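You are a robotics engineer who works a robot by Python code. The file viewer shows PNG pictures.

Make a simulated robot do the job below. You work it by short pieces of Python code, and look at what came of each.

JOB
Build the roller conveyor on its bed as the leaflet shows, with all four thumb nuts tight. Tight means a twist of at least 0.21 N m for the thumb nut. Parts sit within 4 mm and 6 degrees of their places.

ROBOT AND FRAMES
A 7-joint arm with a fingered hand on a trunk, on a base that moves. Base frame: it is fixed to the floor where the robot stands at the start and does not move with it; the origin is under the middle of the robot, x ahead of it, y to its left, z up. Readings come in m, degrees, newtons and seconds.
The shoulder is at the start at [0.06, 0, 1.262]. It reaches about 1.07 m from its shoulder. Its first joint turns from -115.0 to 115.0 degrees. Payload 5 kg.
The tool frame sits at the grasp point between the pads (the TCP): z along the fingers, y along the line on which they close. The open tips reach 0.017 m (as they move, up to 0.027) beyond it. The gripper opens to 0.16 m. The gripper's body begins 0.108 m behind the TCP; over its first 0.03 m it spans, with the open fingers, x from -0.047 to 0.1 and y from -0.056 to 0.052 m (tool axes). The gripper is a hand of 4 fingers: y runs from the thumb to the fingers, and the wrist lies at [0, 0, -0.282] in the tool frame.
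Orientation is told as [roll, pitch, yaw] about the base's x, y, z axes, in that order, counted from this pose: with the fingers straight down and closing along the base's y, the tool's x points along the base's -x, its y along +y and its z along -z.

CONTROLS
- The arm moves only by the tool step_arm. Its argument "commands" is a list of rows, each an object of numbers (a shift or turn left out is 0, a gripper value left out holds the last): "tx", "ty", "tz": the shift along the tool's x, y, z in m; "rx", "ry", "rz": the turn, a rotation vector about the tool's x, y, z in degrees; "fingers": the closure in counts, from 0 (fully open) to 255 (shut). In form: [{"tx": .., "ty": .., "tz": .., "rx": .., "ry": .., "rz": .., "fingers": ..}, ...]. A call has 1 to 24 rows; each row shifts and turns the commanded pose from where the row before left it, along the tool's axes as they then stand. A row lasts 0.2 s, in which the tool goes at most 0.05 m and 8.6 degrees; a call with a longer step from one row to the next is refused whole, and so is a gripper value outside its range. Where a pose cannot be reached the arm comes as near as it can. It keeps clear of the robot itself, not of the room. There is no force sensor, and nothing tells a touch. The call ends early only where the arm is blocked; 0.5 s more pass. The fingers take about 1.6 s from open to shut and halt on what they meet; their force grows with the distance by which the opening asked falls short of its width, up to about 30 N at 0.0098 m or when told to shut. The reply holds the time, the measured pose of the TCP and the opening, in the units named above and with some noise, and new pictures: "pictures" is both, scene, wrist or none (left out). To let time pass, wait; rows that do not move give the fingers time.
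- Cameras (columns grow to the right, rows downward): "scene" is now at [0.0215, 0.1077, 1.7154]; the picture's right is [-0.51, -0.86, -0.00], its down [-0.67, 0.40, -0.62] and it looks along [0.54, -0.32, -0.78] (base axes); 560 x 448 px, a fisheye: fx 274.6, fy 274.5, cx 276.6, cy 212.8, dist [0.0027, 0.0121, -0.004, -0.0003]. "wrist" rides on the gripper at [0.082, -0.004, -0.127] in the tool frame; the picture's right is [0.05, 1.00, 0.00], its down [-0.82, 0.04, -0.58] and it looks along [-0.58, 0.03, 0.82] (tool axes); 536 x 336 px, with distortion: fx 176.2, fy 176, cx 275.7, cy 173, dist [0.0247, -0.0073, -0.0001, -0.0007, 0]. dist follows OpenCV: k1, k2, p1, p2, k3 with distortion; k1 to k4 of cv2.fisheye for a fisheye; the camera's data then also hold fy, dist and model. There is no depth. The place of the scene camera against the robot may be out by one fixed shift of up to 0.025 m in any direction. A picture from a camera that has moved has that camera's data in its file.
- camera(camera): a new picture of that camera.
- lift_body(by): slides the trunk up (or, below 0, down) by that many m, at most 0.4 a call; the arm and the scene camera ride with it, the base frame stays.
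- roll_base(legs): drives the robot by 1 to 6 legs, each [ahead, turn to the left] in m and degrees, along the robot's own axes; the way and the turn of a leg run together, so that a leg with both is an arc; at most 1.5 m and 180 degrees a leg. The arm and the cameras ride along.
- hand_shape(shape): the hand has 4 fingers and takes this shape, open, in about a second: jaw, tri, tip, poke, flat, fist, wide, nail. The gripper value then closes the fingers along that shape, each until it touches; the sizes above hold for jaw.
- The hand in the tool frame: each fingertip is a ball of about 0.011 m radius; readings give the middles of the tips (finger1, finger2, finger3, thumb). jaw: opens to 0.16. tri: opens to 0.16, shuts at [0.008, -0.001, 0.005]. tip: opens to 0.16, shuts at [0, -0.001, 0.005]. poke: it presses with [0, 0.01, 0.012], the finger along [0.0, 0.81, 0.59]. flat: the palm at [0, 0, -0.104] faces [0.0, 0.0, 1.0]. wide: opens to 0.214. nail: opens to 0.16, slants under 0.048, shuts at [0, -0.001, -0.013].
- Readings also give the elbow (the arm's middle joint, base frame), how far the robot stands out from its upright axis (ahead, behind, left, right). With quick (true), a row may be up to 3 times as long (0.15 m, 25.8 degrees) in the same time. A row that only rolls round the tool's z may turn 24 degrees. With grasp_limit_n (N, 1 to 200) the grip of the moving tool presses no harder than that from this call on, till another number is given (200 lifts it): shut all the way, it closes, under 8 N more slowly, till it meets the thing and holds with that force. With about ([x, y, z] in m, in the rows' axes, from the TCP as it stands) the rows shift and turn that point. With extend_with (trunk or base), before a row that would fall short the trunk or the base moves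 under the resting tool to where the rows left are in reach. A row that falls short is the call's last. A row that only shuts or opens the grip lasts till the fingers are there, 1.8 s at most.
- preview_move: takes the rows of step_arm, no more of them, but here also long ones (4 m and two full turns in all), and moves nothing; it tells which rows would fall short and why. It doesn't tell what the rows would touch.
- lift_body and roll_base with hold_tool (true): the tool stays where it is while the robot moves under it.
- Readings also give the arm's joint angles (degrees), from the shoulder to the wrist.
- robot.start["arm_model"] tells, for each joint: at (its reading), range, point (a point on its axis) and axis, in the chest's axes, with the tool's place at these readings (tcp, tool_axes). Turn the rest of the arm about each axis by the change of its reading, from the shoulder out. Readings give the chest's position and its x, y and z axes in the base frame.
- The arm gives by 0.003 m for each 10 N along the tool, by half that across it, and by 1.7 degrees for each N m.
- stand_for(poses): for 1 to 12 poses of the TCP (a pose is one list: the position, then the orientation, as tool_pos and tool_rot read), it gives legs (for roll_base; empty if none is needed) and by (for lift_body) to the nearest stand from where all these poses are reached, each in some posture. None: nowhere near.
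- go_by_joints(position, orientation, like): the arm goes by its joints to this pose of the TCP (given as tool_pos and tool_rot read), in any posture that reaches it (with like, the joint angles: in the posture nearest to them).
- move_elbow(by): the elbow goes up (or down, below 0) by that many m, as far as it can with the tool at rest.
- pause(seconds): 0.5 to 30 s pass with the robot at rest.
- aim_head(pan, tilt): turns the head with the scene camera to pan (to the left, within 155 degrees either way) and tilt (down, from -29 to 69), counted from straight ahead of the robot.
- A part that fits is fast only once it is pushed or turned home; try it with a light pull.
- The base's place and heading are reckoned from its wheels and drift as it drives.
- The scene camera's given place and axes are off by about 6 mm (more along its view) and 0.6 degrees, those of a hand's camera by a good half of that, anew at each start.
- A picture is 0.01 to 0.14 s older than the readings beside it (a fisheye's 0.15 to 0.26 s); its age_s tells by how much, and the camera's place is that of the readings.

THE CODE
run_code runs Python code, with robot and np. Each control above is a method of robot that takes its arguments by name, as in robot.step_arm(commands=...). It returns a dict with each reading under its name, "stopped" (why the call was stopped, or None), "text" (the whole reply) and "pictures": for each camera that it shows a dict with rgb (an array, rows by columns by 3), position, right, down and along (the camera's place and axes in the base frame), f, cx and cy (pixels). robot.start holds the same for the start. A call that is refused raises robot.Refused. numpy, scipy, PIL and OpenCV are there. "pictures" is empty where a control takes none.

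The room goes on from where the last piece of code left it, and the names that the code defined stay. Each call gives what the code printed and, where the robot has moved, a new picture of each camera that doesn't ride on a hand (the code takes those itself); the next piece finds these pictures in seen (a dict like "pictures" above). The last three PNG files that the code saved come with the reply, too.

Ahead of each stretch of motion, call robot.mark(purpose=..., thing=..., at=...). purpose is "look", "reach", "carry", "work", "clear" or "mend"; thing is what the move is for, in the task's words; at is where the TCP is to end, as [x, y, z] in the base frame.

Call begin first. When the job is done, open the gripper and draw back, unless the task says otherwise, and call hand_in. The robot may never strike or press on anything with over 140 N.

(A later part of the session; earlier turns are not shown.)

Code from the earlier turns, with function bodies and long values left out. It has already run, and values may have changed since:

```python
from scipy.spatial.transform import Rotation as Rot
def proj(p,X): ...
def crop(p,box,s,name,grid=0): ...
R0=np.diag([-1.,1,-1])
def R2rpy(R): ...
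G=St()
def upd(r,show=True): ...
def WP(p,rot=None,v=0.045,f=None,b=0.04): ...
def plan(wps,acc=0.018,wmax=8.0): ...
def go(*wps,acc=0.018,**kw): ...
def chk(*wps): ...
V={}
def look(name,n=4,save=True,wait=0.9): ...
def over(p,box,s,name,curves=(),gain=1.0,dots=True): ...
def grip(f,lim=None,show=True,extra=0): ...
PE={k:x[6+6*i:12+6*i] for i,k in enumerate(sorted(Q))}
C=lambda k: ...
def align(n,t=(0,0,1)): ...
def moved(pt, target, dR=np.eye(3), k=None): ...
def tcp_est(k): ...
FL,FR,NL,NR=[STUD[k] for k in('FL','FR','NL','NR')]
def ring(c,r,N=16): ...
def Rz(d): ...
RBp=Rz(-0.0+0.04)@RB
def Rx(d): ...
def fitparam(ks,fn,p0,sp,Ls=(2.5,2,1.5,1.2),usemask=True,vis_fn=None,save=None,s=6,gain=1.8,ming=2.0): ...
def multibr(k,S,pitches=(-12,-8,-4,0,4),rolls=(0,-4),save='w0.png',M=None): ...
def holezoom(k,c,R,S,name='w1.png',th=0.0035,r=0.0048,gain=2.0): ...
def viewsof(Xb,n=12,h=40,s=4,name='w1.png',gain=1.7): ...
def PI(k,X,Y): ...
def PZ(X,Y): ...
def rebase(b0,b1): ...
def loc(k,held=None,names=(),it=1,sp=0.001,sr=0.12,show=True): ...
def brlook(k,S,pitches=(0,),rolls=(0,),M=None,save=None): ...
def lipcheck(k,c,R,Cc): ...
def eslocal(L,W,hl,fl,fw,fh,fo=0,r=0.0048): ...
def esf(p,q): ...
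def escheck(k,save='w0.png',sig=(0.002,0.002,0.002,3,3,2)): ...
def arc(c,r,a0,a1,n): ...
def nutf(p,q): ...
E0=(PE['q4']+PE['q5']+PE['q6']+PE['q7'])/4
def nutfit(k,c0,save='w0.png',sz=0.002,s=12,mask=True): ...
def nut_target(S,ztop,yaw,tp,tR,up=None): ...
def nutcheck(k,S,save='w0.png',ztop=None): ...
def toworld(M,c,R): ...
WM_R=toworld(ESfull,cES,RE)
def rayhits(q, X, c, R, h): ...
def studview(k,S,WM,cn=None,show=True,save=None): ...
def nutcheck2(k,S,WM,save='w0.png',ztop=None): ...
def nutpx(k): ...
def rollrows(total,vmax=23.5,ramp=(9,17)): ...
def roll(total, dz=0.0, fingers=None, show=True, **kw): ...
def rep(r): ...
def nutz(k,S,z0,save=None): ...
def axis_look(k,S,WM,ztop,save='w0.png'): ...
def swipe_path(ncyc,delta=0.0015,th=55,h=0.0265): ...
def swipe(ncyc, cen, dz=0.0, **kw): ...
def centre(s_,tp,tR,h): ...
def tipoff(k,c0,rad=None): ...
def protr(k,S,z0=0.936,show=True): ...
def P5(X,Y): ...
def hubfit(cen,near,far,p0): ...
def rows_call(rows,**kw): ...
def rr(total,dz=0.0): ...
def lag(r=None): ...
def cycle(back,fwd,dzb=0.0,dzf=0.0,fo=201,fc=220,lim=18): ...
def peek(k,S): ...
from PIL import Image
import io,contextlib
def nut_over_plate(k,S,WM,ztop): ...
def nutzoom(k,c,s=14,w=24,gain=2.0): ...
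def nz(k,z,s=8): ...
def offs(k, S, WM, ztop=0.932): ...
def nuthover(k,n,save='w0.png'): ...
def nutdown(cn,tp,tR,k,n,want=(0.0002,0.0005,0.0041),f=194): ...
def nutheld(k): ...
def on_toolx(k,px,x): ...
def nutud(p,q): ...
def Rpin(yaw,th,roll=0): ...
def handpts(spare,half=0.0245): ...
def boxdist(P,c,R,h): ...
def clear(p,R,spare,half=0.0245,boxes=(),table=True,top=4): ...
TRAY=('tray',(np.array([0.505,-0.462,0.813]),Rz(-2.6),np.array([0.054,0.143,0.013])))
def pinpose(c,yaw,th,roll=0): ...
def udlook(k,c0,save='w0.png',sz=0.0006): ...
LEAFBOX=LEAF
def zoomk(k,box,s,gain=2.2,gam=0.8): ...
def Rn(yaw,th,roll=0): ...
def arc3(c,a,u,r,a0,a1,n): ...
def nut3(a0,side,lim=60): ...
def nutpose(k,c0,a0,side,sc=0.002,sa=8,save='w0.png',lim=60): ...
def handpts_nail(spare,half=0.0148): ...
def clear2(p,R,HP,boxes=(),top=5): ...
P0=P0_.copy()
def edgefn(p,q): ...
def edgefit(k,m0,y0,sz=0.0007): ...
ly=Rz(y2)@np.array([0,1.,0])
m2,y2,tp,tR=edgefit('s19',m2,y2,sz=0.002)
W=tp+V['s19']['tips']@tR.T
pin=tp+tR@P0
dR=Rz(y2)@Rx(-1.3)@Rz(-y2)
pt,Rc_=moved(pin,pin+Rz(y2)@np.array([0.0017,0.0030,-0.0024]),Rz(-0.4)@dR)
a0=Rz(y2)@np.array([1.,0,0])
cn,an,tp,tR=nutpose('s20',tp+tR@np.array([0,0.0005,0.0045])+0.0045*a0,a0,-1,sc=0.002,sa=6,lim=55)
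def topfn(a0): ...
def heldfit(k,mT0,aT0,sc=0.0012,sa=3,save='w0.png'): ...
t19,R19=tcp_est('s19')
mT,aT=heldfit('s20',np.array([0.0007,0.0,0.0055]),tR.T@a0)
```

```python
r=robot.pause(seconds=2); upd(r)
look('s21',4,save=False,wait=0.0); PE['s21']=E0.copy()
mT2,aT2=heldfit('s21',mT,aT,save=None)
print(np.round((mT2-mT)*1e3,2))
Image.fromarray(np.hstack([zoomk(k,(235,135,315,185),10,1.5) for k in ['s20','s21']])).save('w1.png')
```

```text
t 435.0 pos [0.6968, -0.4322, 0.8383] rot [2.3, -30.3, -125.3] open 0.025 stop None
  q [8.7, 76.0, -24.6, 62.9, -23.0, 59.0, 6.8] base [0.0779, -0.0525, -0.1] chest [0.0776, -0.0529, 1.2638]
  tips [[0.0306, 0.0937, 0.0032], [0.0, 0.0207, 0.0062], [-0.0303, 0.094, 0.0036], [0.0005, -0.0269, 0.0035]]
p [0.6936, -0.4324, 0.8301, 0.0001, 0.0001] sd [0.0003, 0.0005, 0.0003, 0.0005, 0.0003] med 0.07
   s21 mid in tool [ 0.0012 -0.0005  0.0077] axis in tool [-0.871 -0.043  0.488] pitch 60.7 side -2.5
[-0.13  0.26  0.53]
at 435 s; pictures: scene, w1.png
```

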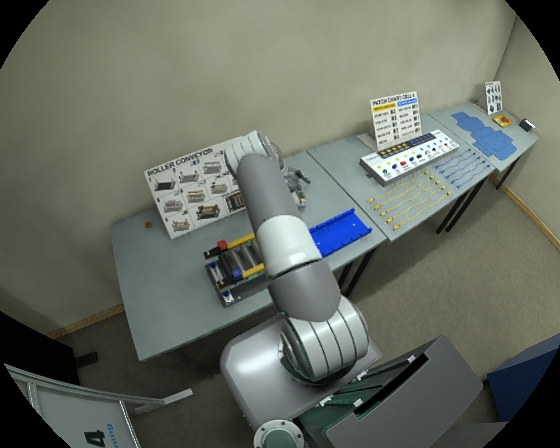

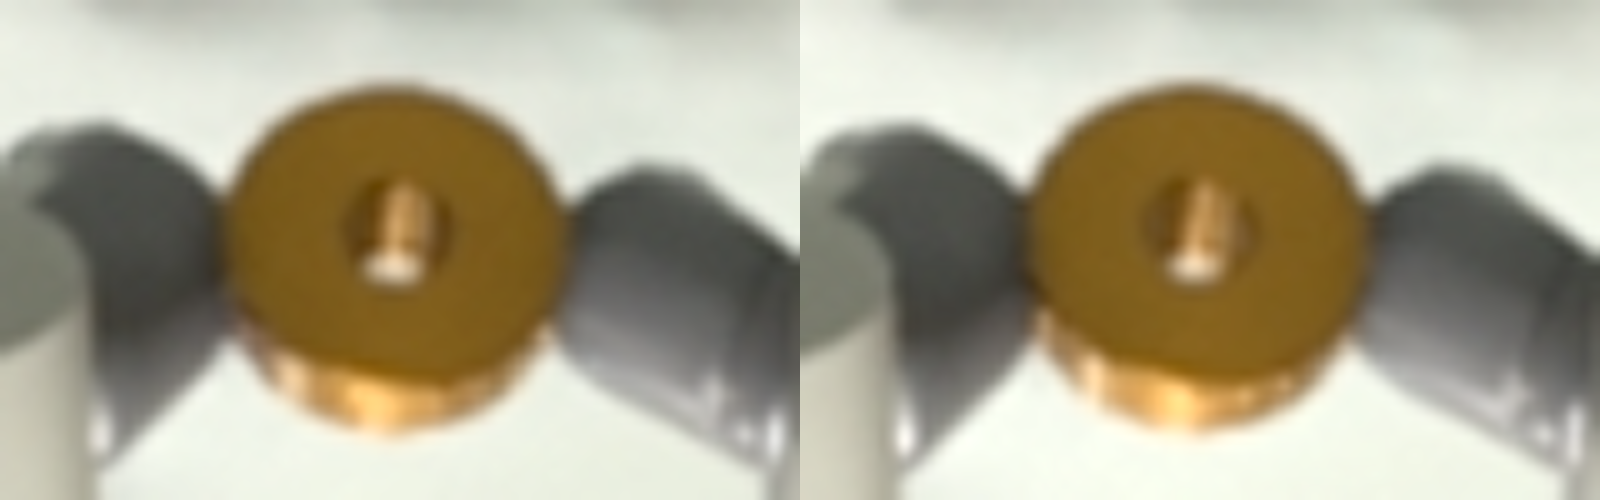

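```python
aT=(aT+aT2+tR.T@a0)/3; aT/=np.linalg.norm(aT); mT=np.array([0.0014,-0.0005,0.0068])
def held_pose(S,zmid,yw):
    R=Rn(yw,60,0); R=align(-(R@aT))@R
    return np.r_[S[:2],zmid]-R@mT,R
pe,Re=held_pose(NR,0.9325,-125); print(Re@aT,R2rpy(Re))
def bx(n,c,h): return (n,(np.array(c,float),RBp,np.array(h,float)))
DET=[bx('plateR',[0.5286,-0.2607,0.9155],[0.076,0.015,0.0025]),bx('fin',[0.5286,-0.2607,0.93],[0.0205,0.006,0.0115]),bx('nutFR',[0.5896,-0.2633,0.927],[0.015,0.015,0.010]),
     bx('barN',[0.4736,-0.1131,0.89],[0.009,0.163,0.023]),bx('barF',[0.5956,-0.1183,0.89],[0.009,0.163,0.023]),bx('rollers',[0.5346,-0.1157,0.892],[0.055,0.12,0.013]),TRAY]
print(clear2(pe,Re,handpts(1),DET,8)); print(clear2(pe,Re,handpts(1,0.031),DET,8))
tp,tR=tcp_est('s21'); dRc=G.R@tR.T; OFF=np.array([0.003,0.0015,0.0015])
ph,Rh=held_pose(NR,0.9545,-125)
wps=[WP(G.p+[-0.015,0.01,0.055],dRc@Rn(-125,-8,2),v=0.04,b=0.04),WP(ph+OFF+[0.04,-0.05,0.014],dRc@Rh,b=0.03),WP(ph+OFF+[0,0,0.008],dRc@Rh,v=0.02,b=0.007),WP(ph+OFF,dRc@Rh,v=0.008)]
ps=plan(wps); print([clear2(p_-OFF,R_,handpts(1),DET+[LEAFBOX],1)[0] for p_,R_,_ in ps]); chk(*wps,WP(pe+OFF-[0,0,0.003],dRc@Re))
```

```text
[-0. -0. -1.] [   4.4129   60.4094 -121.17  ]
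[('plateR-ftip', 3.6), ('plateR-thtip', 5.1), ('barN-ftip', 10.8), ('fin-ftip', 12.2), ('barN-thtip', 12.6), ('plateR-f', 19.6), ('plateR-th', 20.2), ('fin-f', 20.6)]
[('plateR-ftip', 3.9), ('plateR-thtip', 8.3), ('fin-ftip', 8.9), ('barN-ftip', 13.9), ('barN-thtip', 16.0), ('fin-f', 22.0), ('plateR-f', 22.5), ('plateR-th', 24.7)]
[('table-sptip', 17.5), ('table-sptip', 32.4), ('table-sptip', 51.2), ('table-sptip', 67.7), ('nutFR-th2', 72.2), ('nutFR-th2', 69.3), ('nutFR-th2', 67.4), ('nutFR-th', 63.3), ('nutFR-th', 57.7), ('plateR-thtip', 50.6), ('plateR-thtip', 44.7), ('fin-thtip', 36.2), ('fin-thtip', 31.8), ('fin-thtip', 32.2), ('fin-ftip', 30.8), ('fin-ftip', 21.0), ('fin-ftip', 18.8), ('fin-ftip', 15.6)]
20 rows: every row is in reach
fingertips at the last pose, as now bent (base frame): [[0.552, -0.305, 0.96], [0.486, -0.274, 0.93], [0.537, -0.33, 0.908], [0.447, -0.248, 0.93]]
at 435 s; pictures: scene
```

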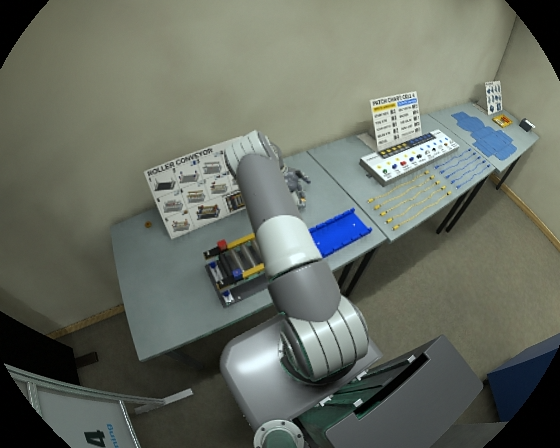

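```python
robot.mark(purpose='carry',thing='thumb nut',at=[0.4676,-0.2582,0.935])
go(*wps)
def leanlook(k,S,WM,save='w0.png'):
    look(k,4,save=False,wait=0.15); PE[k]=E0.copy(); tp,tR=tcp_est(k)
    loc(k,(tp+tR@mT,np.eye(3),np.array([0.016,0.016,0.010]))); tp,tR=tcp_est(k)
    m,a=heldfit(k,mT,aT,save=None); top=tp+tR@(m-0.0045*a); bot=tp+tR@(m+0.0095*a)
    s_=studview(k,S,WM,top,show=True,save='w2.png')
    print('  bottom-stud tip',np.round((bot-s_-[0,0,0.019])*1e3,1),'axis',np.round(tR@a,3),'stud shift',np.round((s_-np.r_[S[:2],0.918])*1e3,1),'true-cmd',np.round((tp-G.p)*1e3,1))
    q=C(k); cv=[(proj(q,ring(top,0.015,40)[:,:3]),(255,0,0)),(proj(q,ring(top,0.0045)[:,:3]),(255,0,0)),(proj(q,ring(bot,0.0045)[:,:3]),(255,0,255)),(proj(q,ring(s_+[0,0,0.019],0.003)[:,:3]),(0,255,0)),(proj(q,ring(s_,0.004)[:,:3]),(0,128,255))]
    over(V[k],(215,115,335,215),9,save,cv,gain=1.3)
    return bot,s_,tp,tR,m,a
bot,s_,tp,tR,m_,a_=leanlook('s22',NR,WM_R); crop(V['s22'],(0,0,536,336),2,'w1.png')
```

```text
t 439.2 pos [0.4649, -0.2674, 0.9575] rot [4.1, 60.5, -121.9] open 0.025 stop None
  q [95.8, 59.1, 33.2, 116.4, 11.6, 58.6, -74.4] base [0.0779, -0.0525, -0.1] chest [0.0776, -0.0527, 1.2635]
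  tips [[0.0293, 0.0959, 0.0044], [0.0, 0.0207, 0.0062], [-0.0295, 0.0953, 0.0042], [0.0005, -0.0269, 0.0035]]
  rows 18 meas-cmd mm [-2.2 -5.1 -0.6] deg [-0.38  0.22 -0.38]
s22 located ['sNR', 'sNL'] 41 edges 30 mm [ 0.31  1.49 -0.21] deg [ 0.08 -0.12  0.08] res [0.1  0.28] 0.11
p [0.4685, -0.2576, 0.9552, 0.0008, 0.0002] sd [0.0003, 0.0003, 0.0007, 0.0004, 0.0004] med 0.17
   s22 mid in tool [ 0.0021 -0.0007  0.0068] axis in tool [-0.889 -0.021  0.458] pitch 62.7 side -1.2
['s22'] c [ 0.4665 -0.258   0.9188] dmm [-1.03  0.18  0.83] ddeg [-0.08  0.03 -0.06] sd [0.24 0.26 0.48] [0.14 0.14 0.15] n 85 med px 0.19
  bottom-stud tip [1.9 0.  7.9] axis [-0.008 -0.039 -0.999] stud shift [-1.   0.2  0.8] true-cmd [-2.1 -1.4 -1.5]
at 439 s; pictures: scene, w2.png, w0.png, w1.png
```

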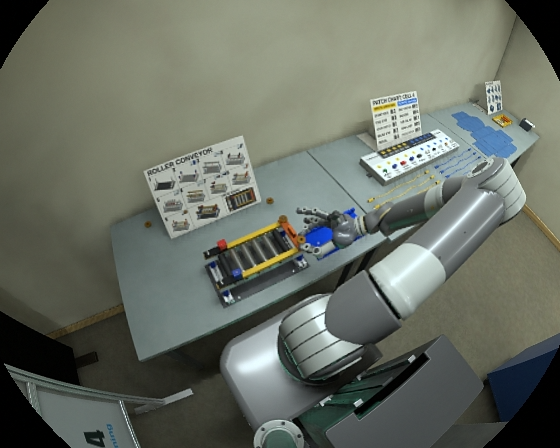

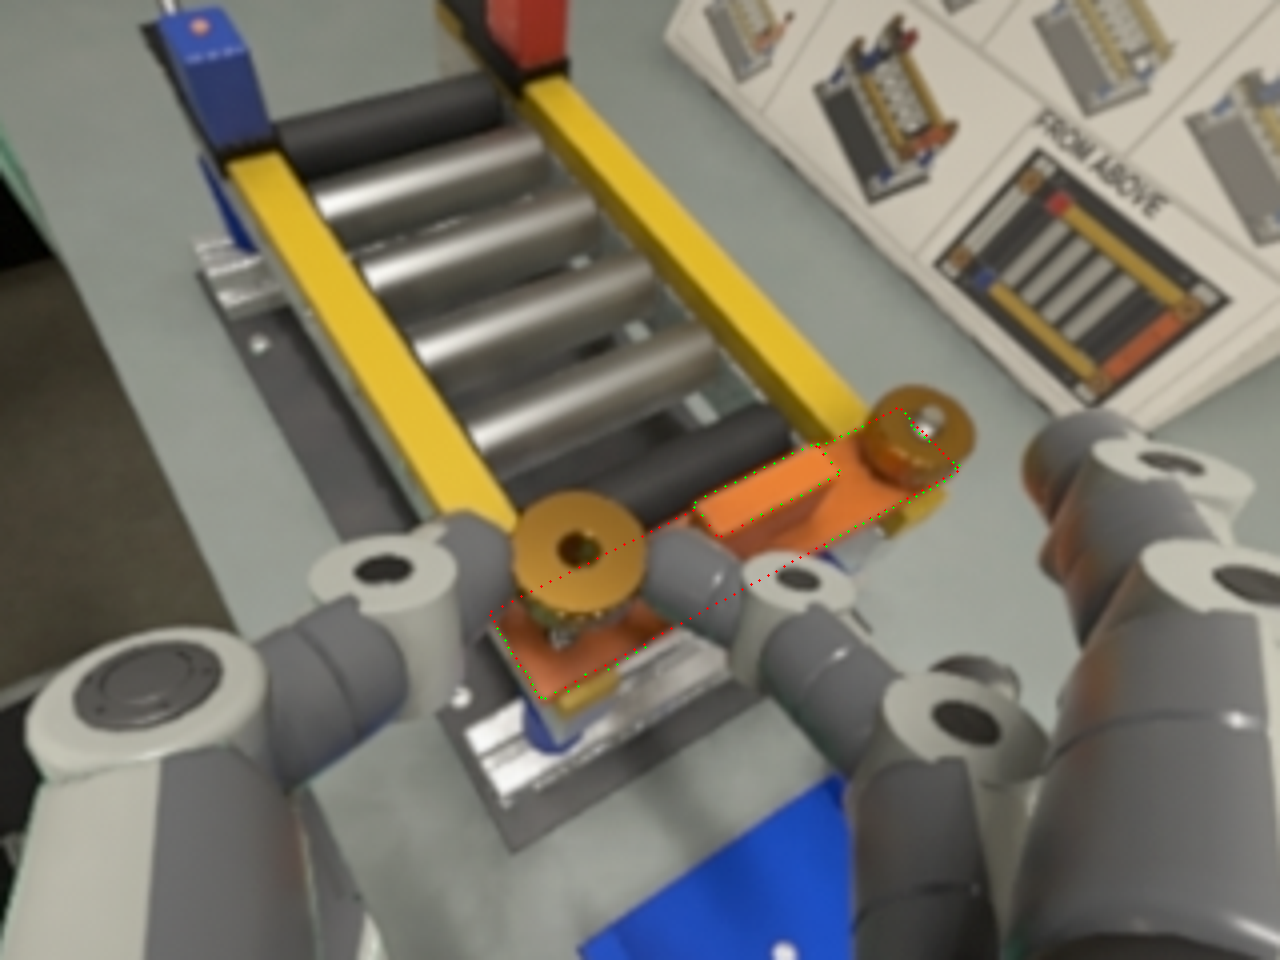

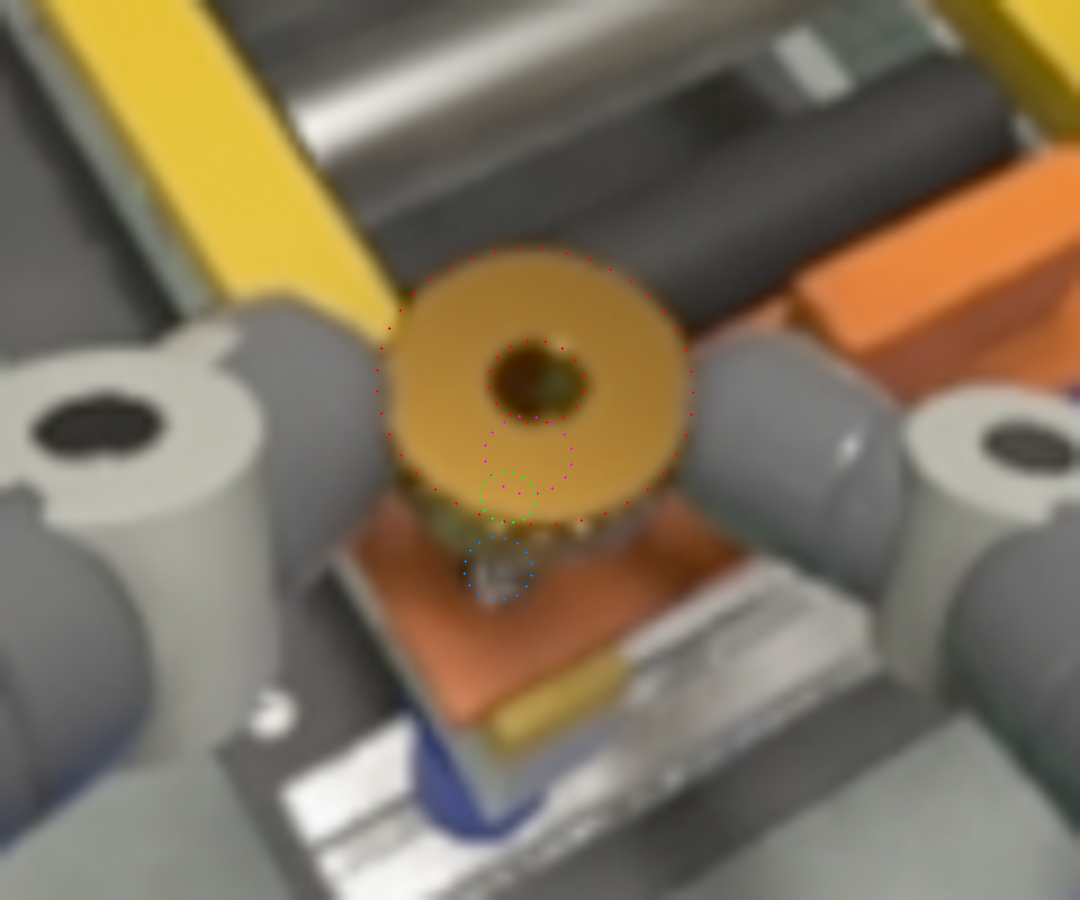

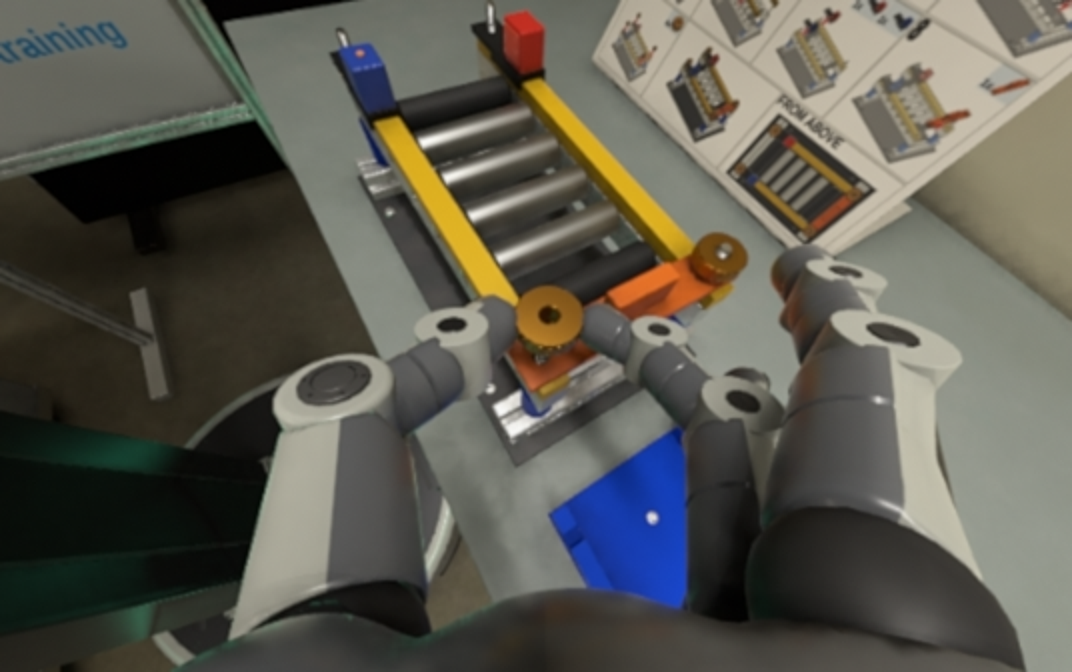

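```python
go(WP(G.p+[-0.0021,0.0002,-0.006],None,v=0.003))
bot,s_,tp,tR,m_,a_=leanlook('s23',NR,WM_R)
```

```text
t 440.4 pos [0.4641, -0.2661, 0.9516] rot [4.1, 60.5, -121.9] open 0.0246 stop None
  q [95.8, 59.8, 32.8, 116.1, 11.4, 58.2, -74.7] base [0.0779, -0.0525, -0.1] chest [0.0777, -0.0527, 1.2634]
  tips [[0.0307, 0.0959, 0.0046], [0.0, 0.0207, 0.0062], [-0.0295, 0.0953, 0.0042], [0.0005, -0.0269, 0.0035]]
  rows 3 meas-cmd mm [-0.9 -4.  -0.5] deg [-0.38  0.22 -0.38]
s23 located ['sNR', 'sNL'] 41 edges 29 mm [-0.75  0.96 -0.66] deg [-0.1  -0.19  0.06] res [0.14 0.13] 0.12
p [0.466, -0.2575, 0.949, 0.0009, 0.0002] sd [0.0003, 0.0003, 0.0007, 0.0003, 0.0004] med 0.09
   s23 mid in tool [ 0.0025 -0.0007  0.0063] axis in tool [-0.891 -0.019  0.453] pitch 63.0 side -1.1
['s23'] c [ 0.4656 -0.2581  0.9191] dmm [-1.95  0.08  1.09] ddeg [-0.06  0.01  0.02] sd [0.26 0.28 0.46] [0.14 0.13 0.15] n 97 med px 0.2
  bottom-stud tip [0.3 0.1 1.4] axis [-0.009 -0.045 -0.999] stud shift [-2.   0.1  1.1] true-cmd [-2.3 -1.2 -2.2]
at 440 s; pictures: scene, w2.png, w0.png
```

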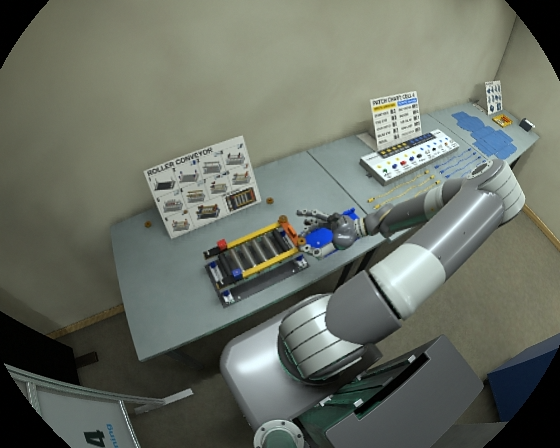

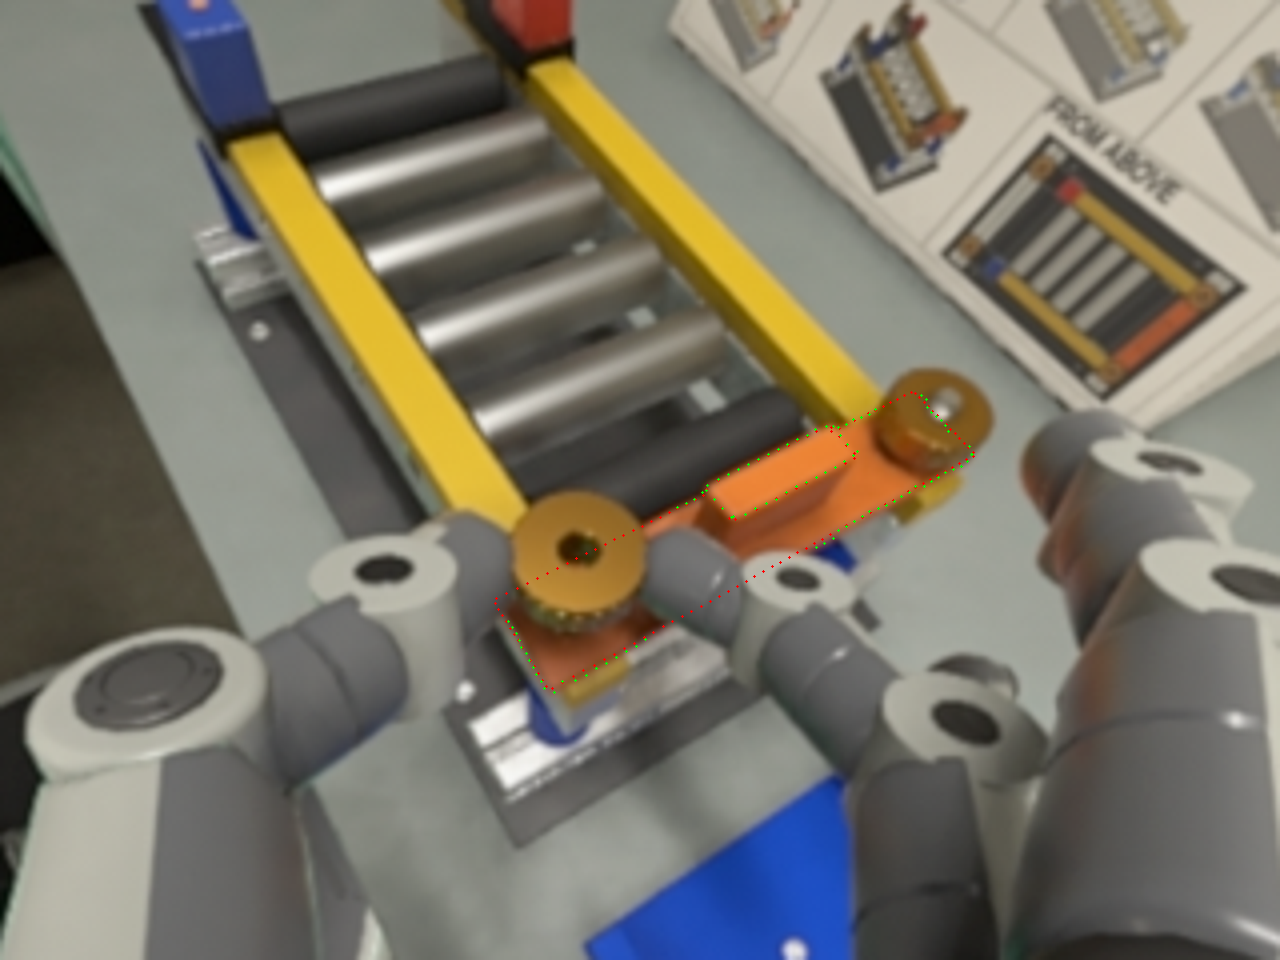

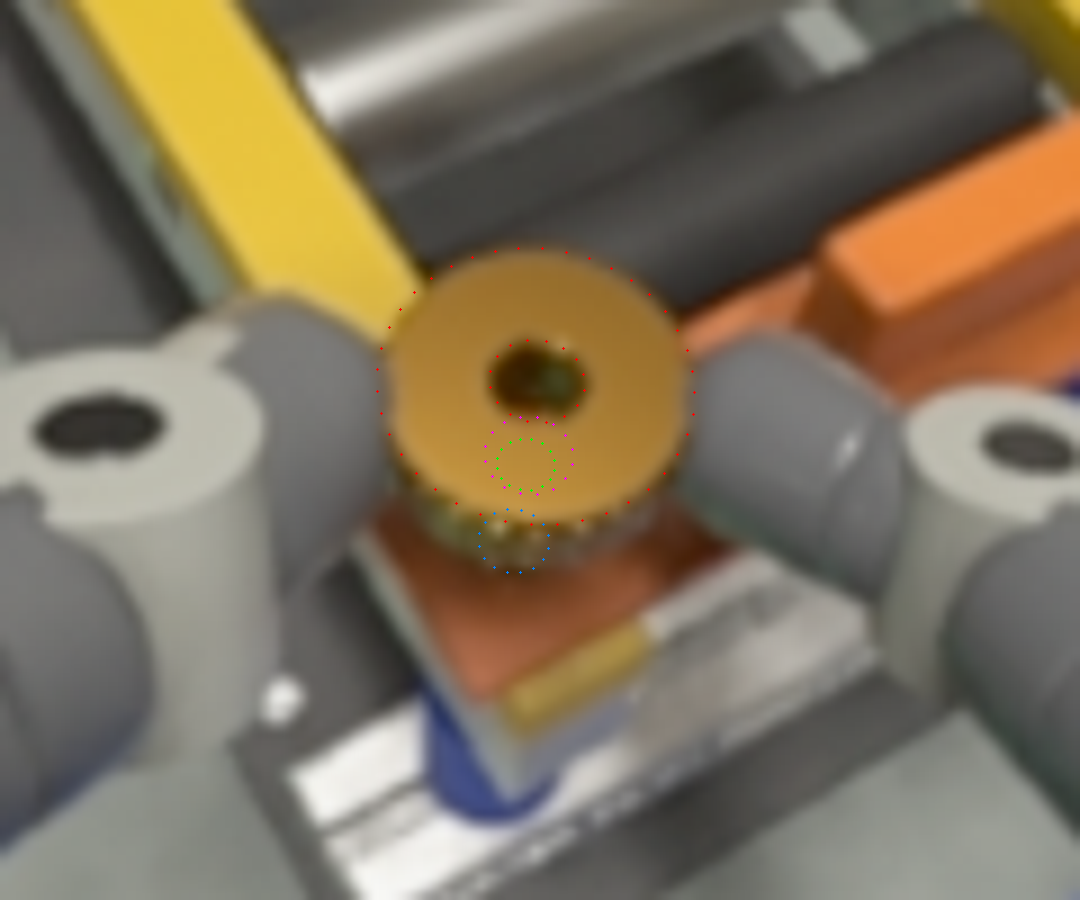

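```python
go(WP(G.p+[-0.0005,0.0002,-0.0045],None,v=0.002))
bot,s_,tp,tR,m_,a_=leanlook('s24',NR,WM_R)
```

```text
t 441.1 pos [0.4633, -0.2669, 0.9466] rot [4.2, 60.5, -121.8] open 0.0246 stop None
  q [95.7, 60.3, 32.6, 115.9, 11.4, 58.0, -74.9] base [0.0779, -0.0525, -0.1] chest [0.0777, -0.0529, 1.2634]
  tips [[0.0307, 0.0959, 0.0046], [0.0, 0.0207, 0.0062], [-0.0295, 0.0953, 0.0042], [0.0005, -0.0269, 0.0035]]
  rows 3 meas-cmd mm [-1.2 -5.  -1. ] deg [-0.41  0.18 -0.36]
s24 located ['sNR', 'sNL'] 40 edges 30 mm [ 0.    1.57 -1.57] deg [-0.14 -0.25  0.03] res [0.25 0.19] 0.12
p [0.466, -0.2572, 0.9452, 0.0015, 0.0005] sd [0.0003, 0.0003, 0.0007, 0.0003, 0.0004] med 0.16
   s24 mid in tool [ 0.0024 -0.0002  0.0065] axis in tool [-0.905 -0.013  0.424] pitch 64.9 side -0.7
['s24'] c [ 0.4655 -0.2569  0.919 ] dmm [-2.09  1.27  1.  ] ddeg [-0.04  0.01 -0.27] sd [0.3  0.25 0.45] [0.14 0.13 0.14] n 91 med px 0.16
  bottom-stud tip [ 0.4 -1.1 -2.3] axis [-0.021 -0.077 -0.997] stud shift [-2.1  1.3  1. ] true-cmd [-2.3 -1.  -1.4]
at 441 s; pictures: scene, w2.png, w0.png
```

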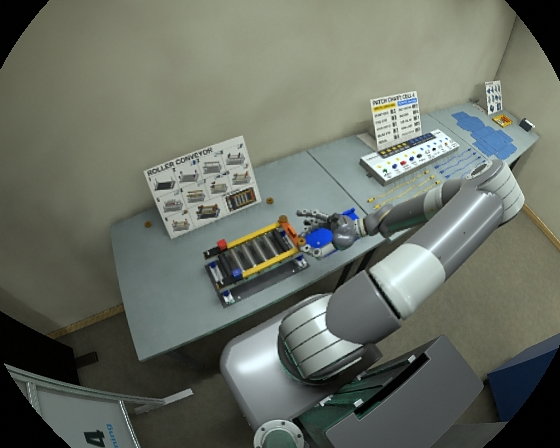

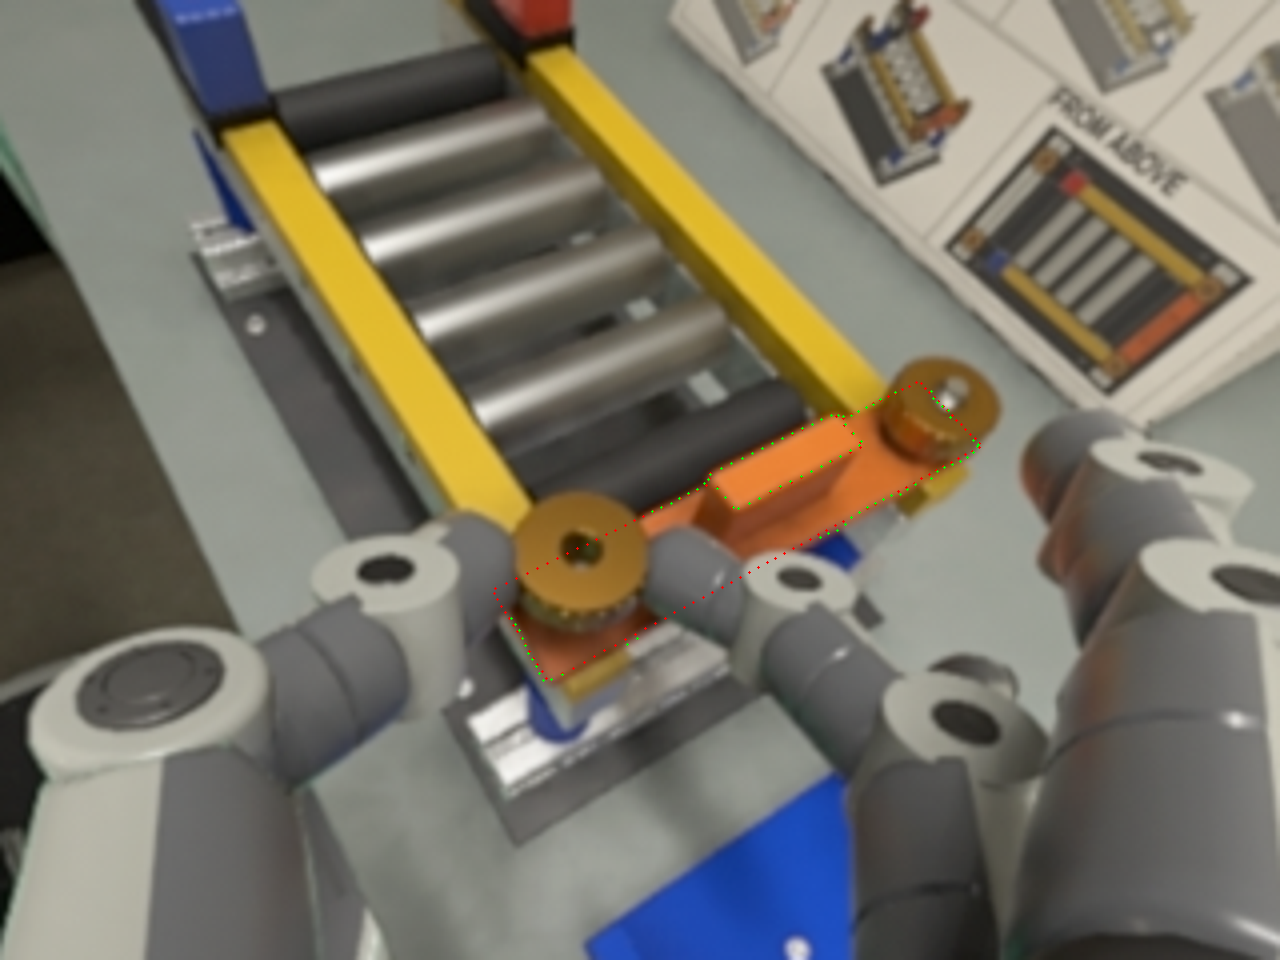

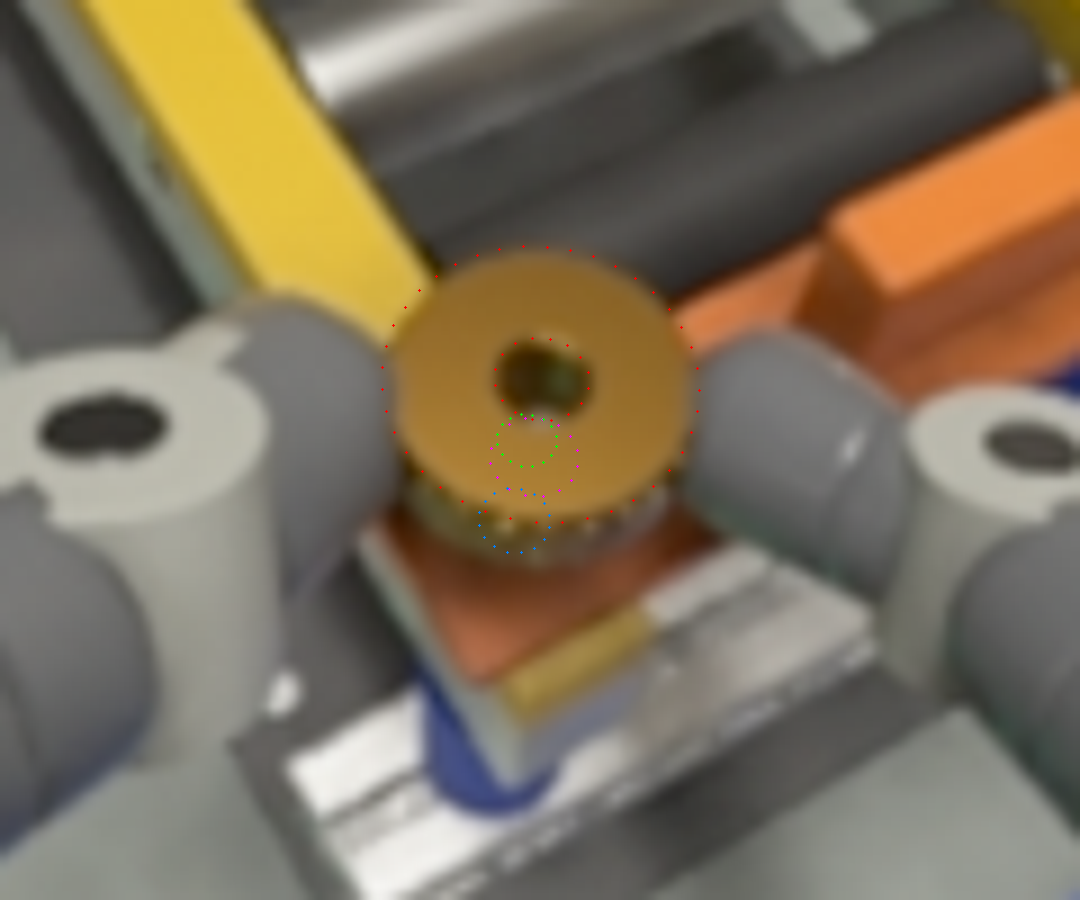

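```python
go(WP(G.p+[0.0005,-0.0002,-0.004],None,v=0.003,b=0.002),WP(G.p+[0.0005,-0.0002,-0.0108],None,v=0.003))
bot,s_,tp,tR,m_,a_=leanlook('s25',NR,WM_R)
```

```text
t 442.2 pos [0.4635, -0.2684, 0.9376] rot [4.2, 60.5, -121.8] open 0.0241 stop None
  q [95.3, 61.8, 32.0, 115.0, 11.3, 57.4, -75.1] base [0.0779, -0.0525, -0.1] chest [0.0775, -0.053, 1.2635]
  tips [[0.0307, 0.0959, 0.0046], [0.0, 0.0207, 0.0062], [-0.0295, 0.0953, 0.0042], [0.0005, -0.0269, 0.0035]]
  rows 4 meas-cmd mm [-1.5 -6.3  0.8] deg [-0.41  0.18 -0.36]
s25 located ['sNL'] 38 edges 32 mm [ 1.    0.8  -0.57] deg [-0.01 -0.2   0.15] res [0.02] 0.13
p [0.467, -0.2586, 0.9345, 0.001, 0.0004] sd [0.0003, 0.0003, 0.0007, 0.0004, 0.0004] med 0.16
   s25 mid in tool [ 0.0025 -0.      0.0065] axis in tool [-0.896 -0.026  0.444] pitch 63.6 side -1.5
['s25'] c [ 0.4656 -0.2579  0.9193] dmm [-1.91  0.27  1.34] ddeg [ 0.01 -0.12 -0.25] sd [0.33 0.25 0.43] [0.14 0.12 0.14] n 89 med px 0.15
  bottom-stud tip [  1.1  -1.1 -13.3] axis [-0.02  -0.05  -0.999] stud shift [-1.9  0.3  1.3] true-cmd [-2.  -2.  -1.4]
at 442 s; pictures: scene, w2.png, w0.png
```

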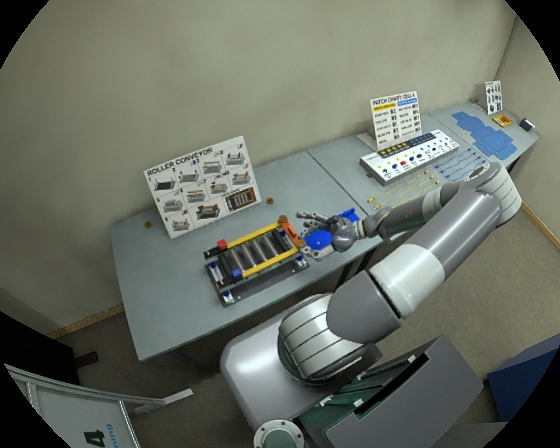

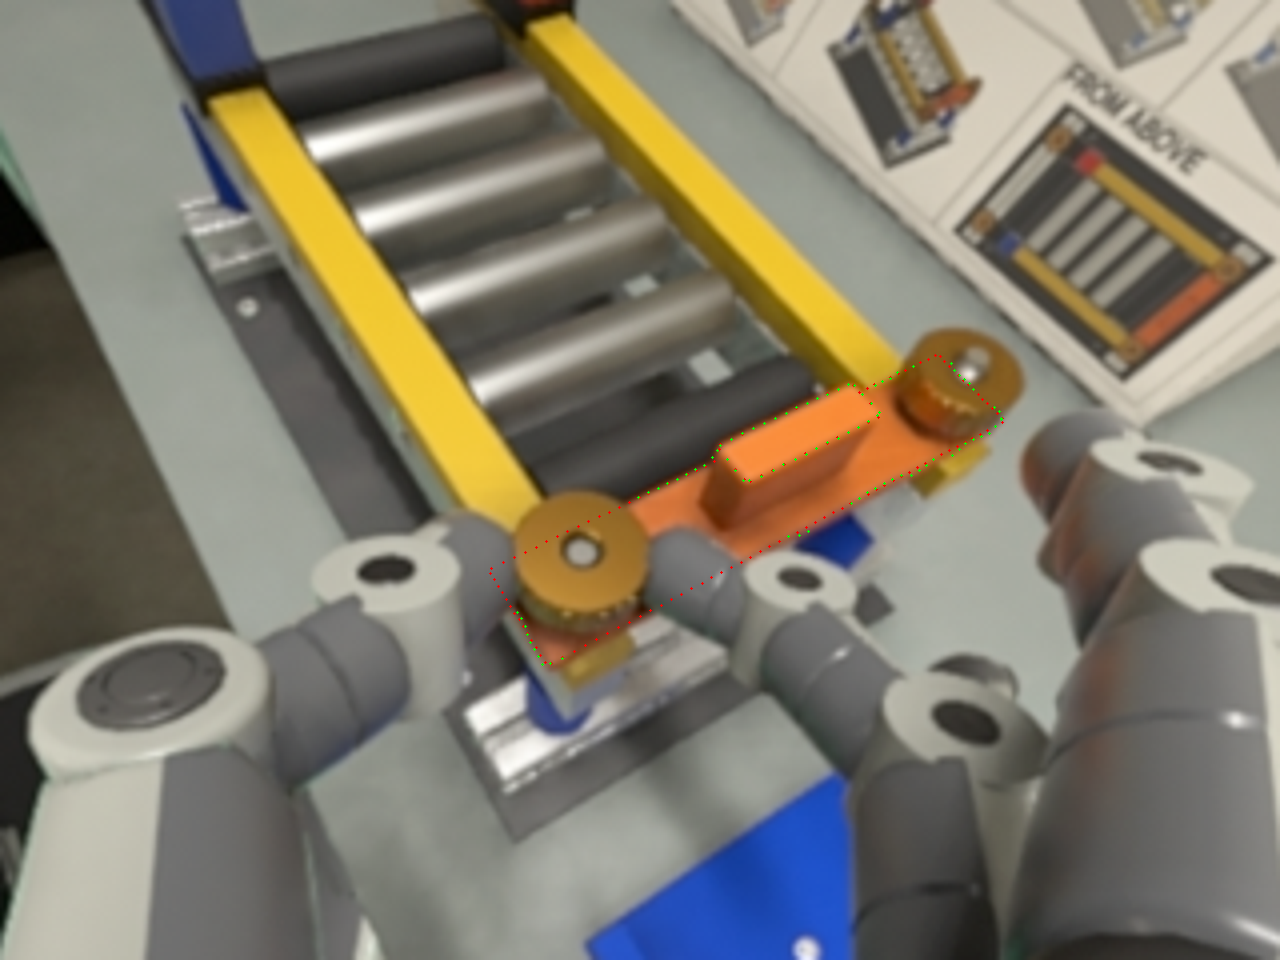

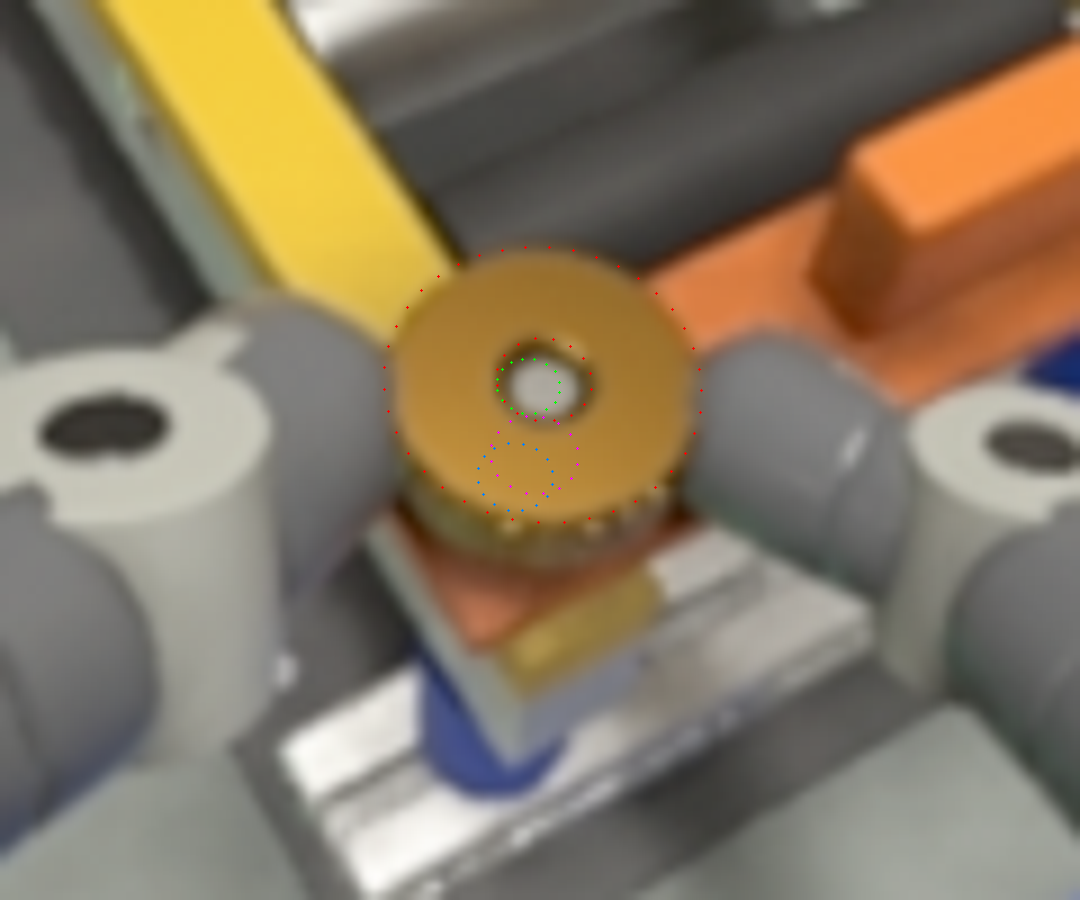

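```python
robot.mark(purpose='reach',thing='thumb nut',at=[0.4676,-0.2582,0.94])
top=tp+tR@(m_-0.0045*a_); print(top)
r=grip(194,18,show=False)
AX=np.array([0.0003,0.0005,0.005])
Rt=Rz(-125)@R0; dRc=G.R@tR.T; OFF=np.array([0.0024,0.0012,0.0016])
pt=np.r_[top[:2],0.9415]-Rt@AX*[1,1,0]+OFF
Rm=Rn(-125,30,1.5); pm=np.r_[top[:2],0.9375]-Rm@AX+OFF
wps=[WP(pm,dRc@Rm,b=0.002),WP(pt,dRc@Rt)]
chk(*wps); go(*wps)
def studlook(k,S,WM,ztop=0.937,save='w0.png'):
    # the nut's own axis and top, relative to the tool and to the plate
    look(k,4,save=False,wait=0.15); loc(k,(np.r_[S[:2],ztop-0.007],np.eye(3),np.array([0.016,0.016,0.008])),show=False); tp,tR=tcp_est(k)
    s_=studview(k,S,WM,np.r_[S[:2],ztop],show=False); q=C(k)
    def fn(p,q):
        c=p[:3]; a=np.arctan2(*(q['position']-c)[[1,0]])
        return np.r_[arc(c,0.015,a+np.pi-1.2,a+np.pi+1.2,22),arc(c-[0,0,0.0088],0.015,a-1.2,a+1.2,22)]
    c0=np.r_[s_[:2]+SOFF,ztop+s_[2]-0.918]; v=q['position']-c0; v[2]=0; v/=np.linalg.norm(v); w=np.array([-v[1],v[0],0])
    with contextlib.redirect_stdout(io.StringIO()):
        p=fitparam([k],lambda p,q: fn(c0+p[0]*v+p[1]*w+[0,0,p[2]],q),[0,0,0],[0.0003,0.002,0.002],usemask=False)
    c=c0+p[0]*v+p[1]*w+[0,0,p[2]]; a=tR.T@(np.r_[c[:2],tp[2]-0.005]-tp)
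    print('  ',k,'nut over plate',round((c[2]-s_[2])*1e3,1),'side',round(p[1]*1e3,1),'axis in tool',np.round(a[:2]*1e3,1),'tcp over plate',round((tp[2]-s_[2])*1e3,1),'cam yaw-cmd',round(float(np.degrees(Rot.from_matrix(tR@G.R.T).as_rotvec())[2]),2),'tilt',np.round(R2rpy(tR)[:2],1))
    if save: over(V[k],(215,115,335,205),8,save,[(proj(q,fn(c,q)[:,:3]),(255,0,0)),(proj(q,ring(np.r_[c[:2],s_[2]+0.019],0.003)[:,:3]),(0,255,0))],gain=1.6)
    return c,s_,tp,tR
SOFF=np.array([0.0011,-0.0006])
c,s_,tp,tR=studlook('s26',NR,WM_R); print(G.last['text'])
```

```text
[ 0.4671 -0.2583  0.939 ]
10 rows: every row is in reach
fingertips at the last pose, as now bent (base frame): [[0.586, -0.306, 0.955], [0.492, -0.278, 0.937], [0.548, -0.353, 0.952], [0.442, -0.243, 0.939]]
t 446.4 pos [0.4676, -0.2608, 0.9429] rot [-0.1, 0.2, -125.0] open 0.039 stop None
  q [31.3, 29.1, -0.8, 131.6, -3.7, 22.5, -4.9] base [0.0779, -0.0525, -0.1] chest [0.0782, -0.053, 1.2635]
  tips [[0.0295, 0.1221, -0.0133], [0.0001, 0.0304, 0.0059], [-0.0301, 0.125, -0.015], [-0.0001, -0.0309, 0.0047]]
  rows 10 meas-cmd mm [-1.3 -3.7 -0.2] deg [-0.21 -0.02 -0.35]
   s26 nut over plate 20.2 side 0.6 axis in tool [0.3 0.6] tcp over plate 22.8 cam yaw-cmd -0.1 tilt [-0.1  0.3]
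clock: 446.4
tool_pos: [0.4676, -0.2608, 0.9429]
tool_rot: [-0.1, 0.2, -125.0]
opening: 0.039
shape: tip
fingertips: [[0.0295, 0.1221, -0.0133], [0.0001, 0.0304, 0.0059], [-0.0301, 0.125, -0.015], [-0.0001, -0.0309, 0.0047]]
joint angles: [31.3, 29.1, -0.8, 131.6, -3.7, 22.5, -4.9]
elbow: [0.3266, -0.1674, 1.5791]
joints allow a turn about the tool's z of: [260.0, -220.0]
trunk travel left (down, up): [-0.872, 0.118]
robot x, y, heading: [0.0779, -0.0525, -0.1]
stands out: [0.527, 0.302, 0.345, 0.345]
chest position: [0.0782, -0.053, 1.2635]
chest axes: [[1.0, -0.0051, 0.0], [0.0051, 1.0, 0.0], [0.0, 0.0, 1.0]]
head pan, tilt: [-30.9, 51.4]
at 446 s; pictures: scene, w0.png
```

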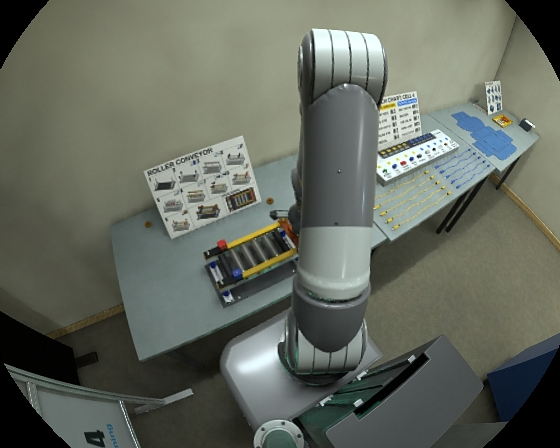

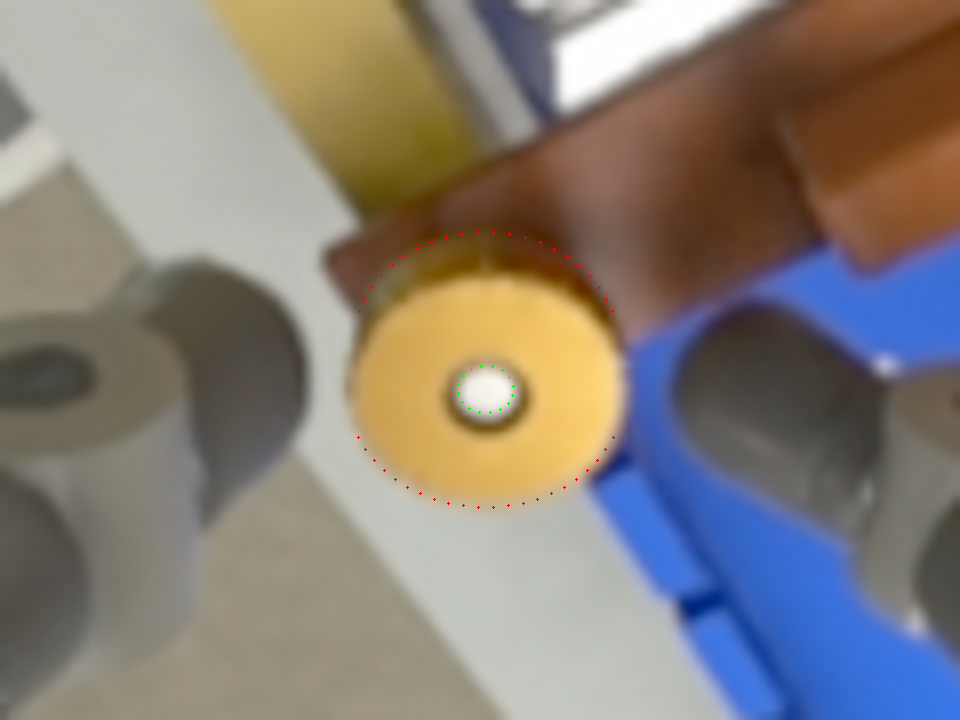

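```python
print(robot.preview_move(commands=rr(230,0.0016))['text'])
robot.mark(purpose='work',thing='thumb nut',at=[0.4676,-0.2582,0.939])
r=rows_call([{'fingers':220}]+rr(230,0.0018),grasp_limit_n=18); rep(r); print(r['elbow'])
c,s_,tp,tR=studlook('s27',NR,WM_R)
```

```text
every row is in reach
fingertips at the last pose, as now bent (base frame): [[0.427, -0.142, 0.954], [0.465, -0.231, 0.935], [0.487, -0.133, 0.956], [0.471, -0.291, 0.937]]
t 450.0 pos [0.466, -0.2615, 0.941] rot [0.2, -0.1, 4.9] err [-2.9 -4.4 -0.3] [-0.22 -0.07 -0.45] open 0.0263 q [-17.7, 46.6, -55.9, 131.6, 55.8, 47.3, 162.5] f2 [0.0, 0.0219, 0.0059] th [0.0006, -0.0233, 0.0029]
[0.4279, 0.0055, 1.5121]
   s27 nut over plate 17.7 side -1.1 axis in tool [-0.3  1. ] tcp over plate 22.2 cam yaw-cmd -0.2 tilt [ 0.3 -0.3]
at 450 s; pictures: scene, w0.png
```

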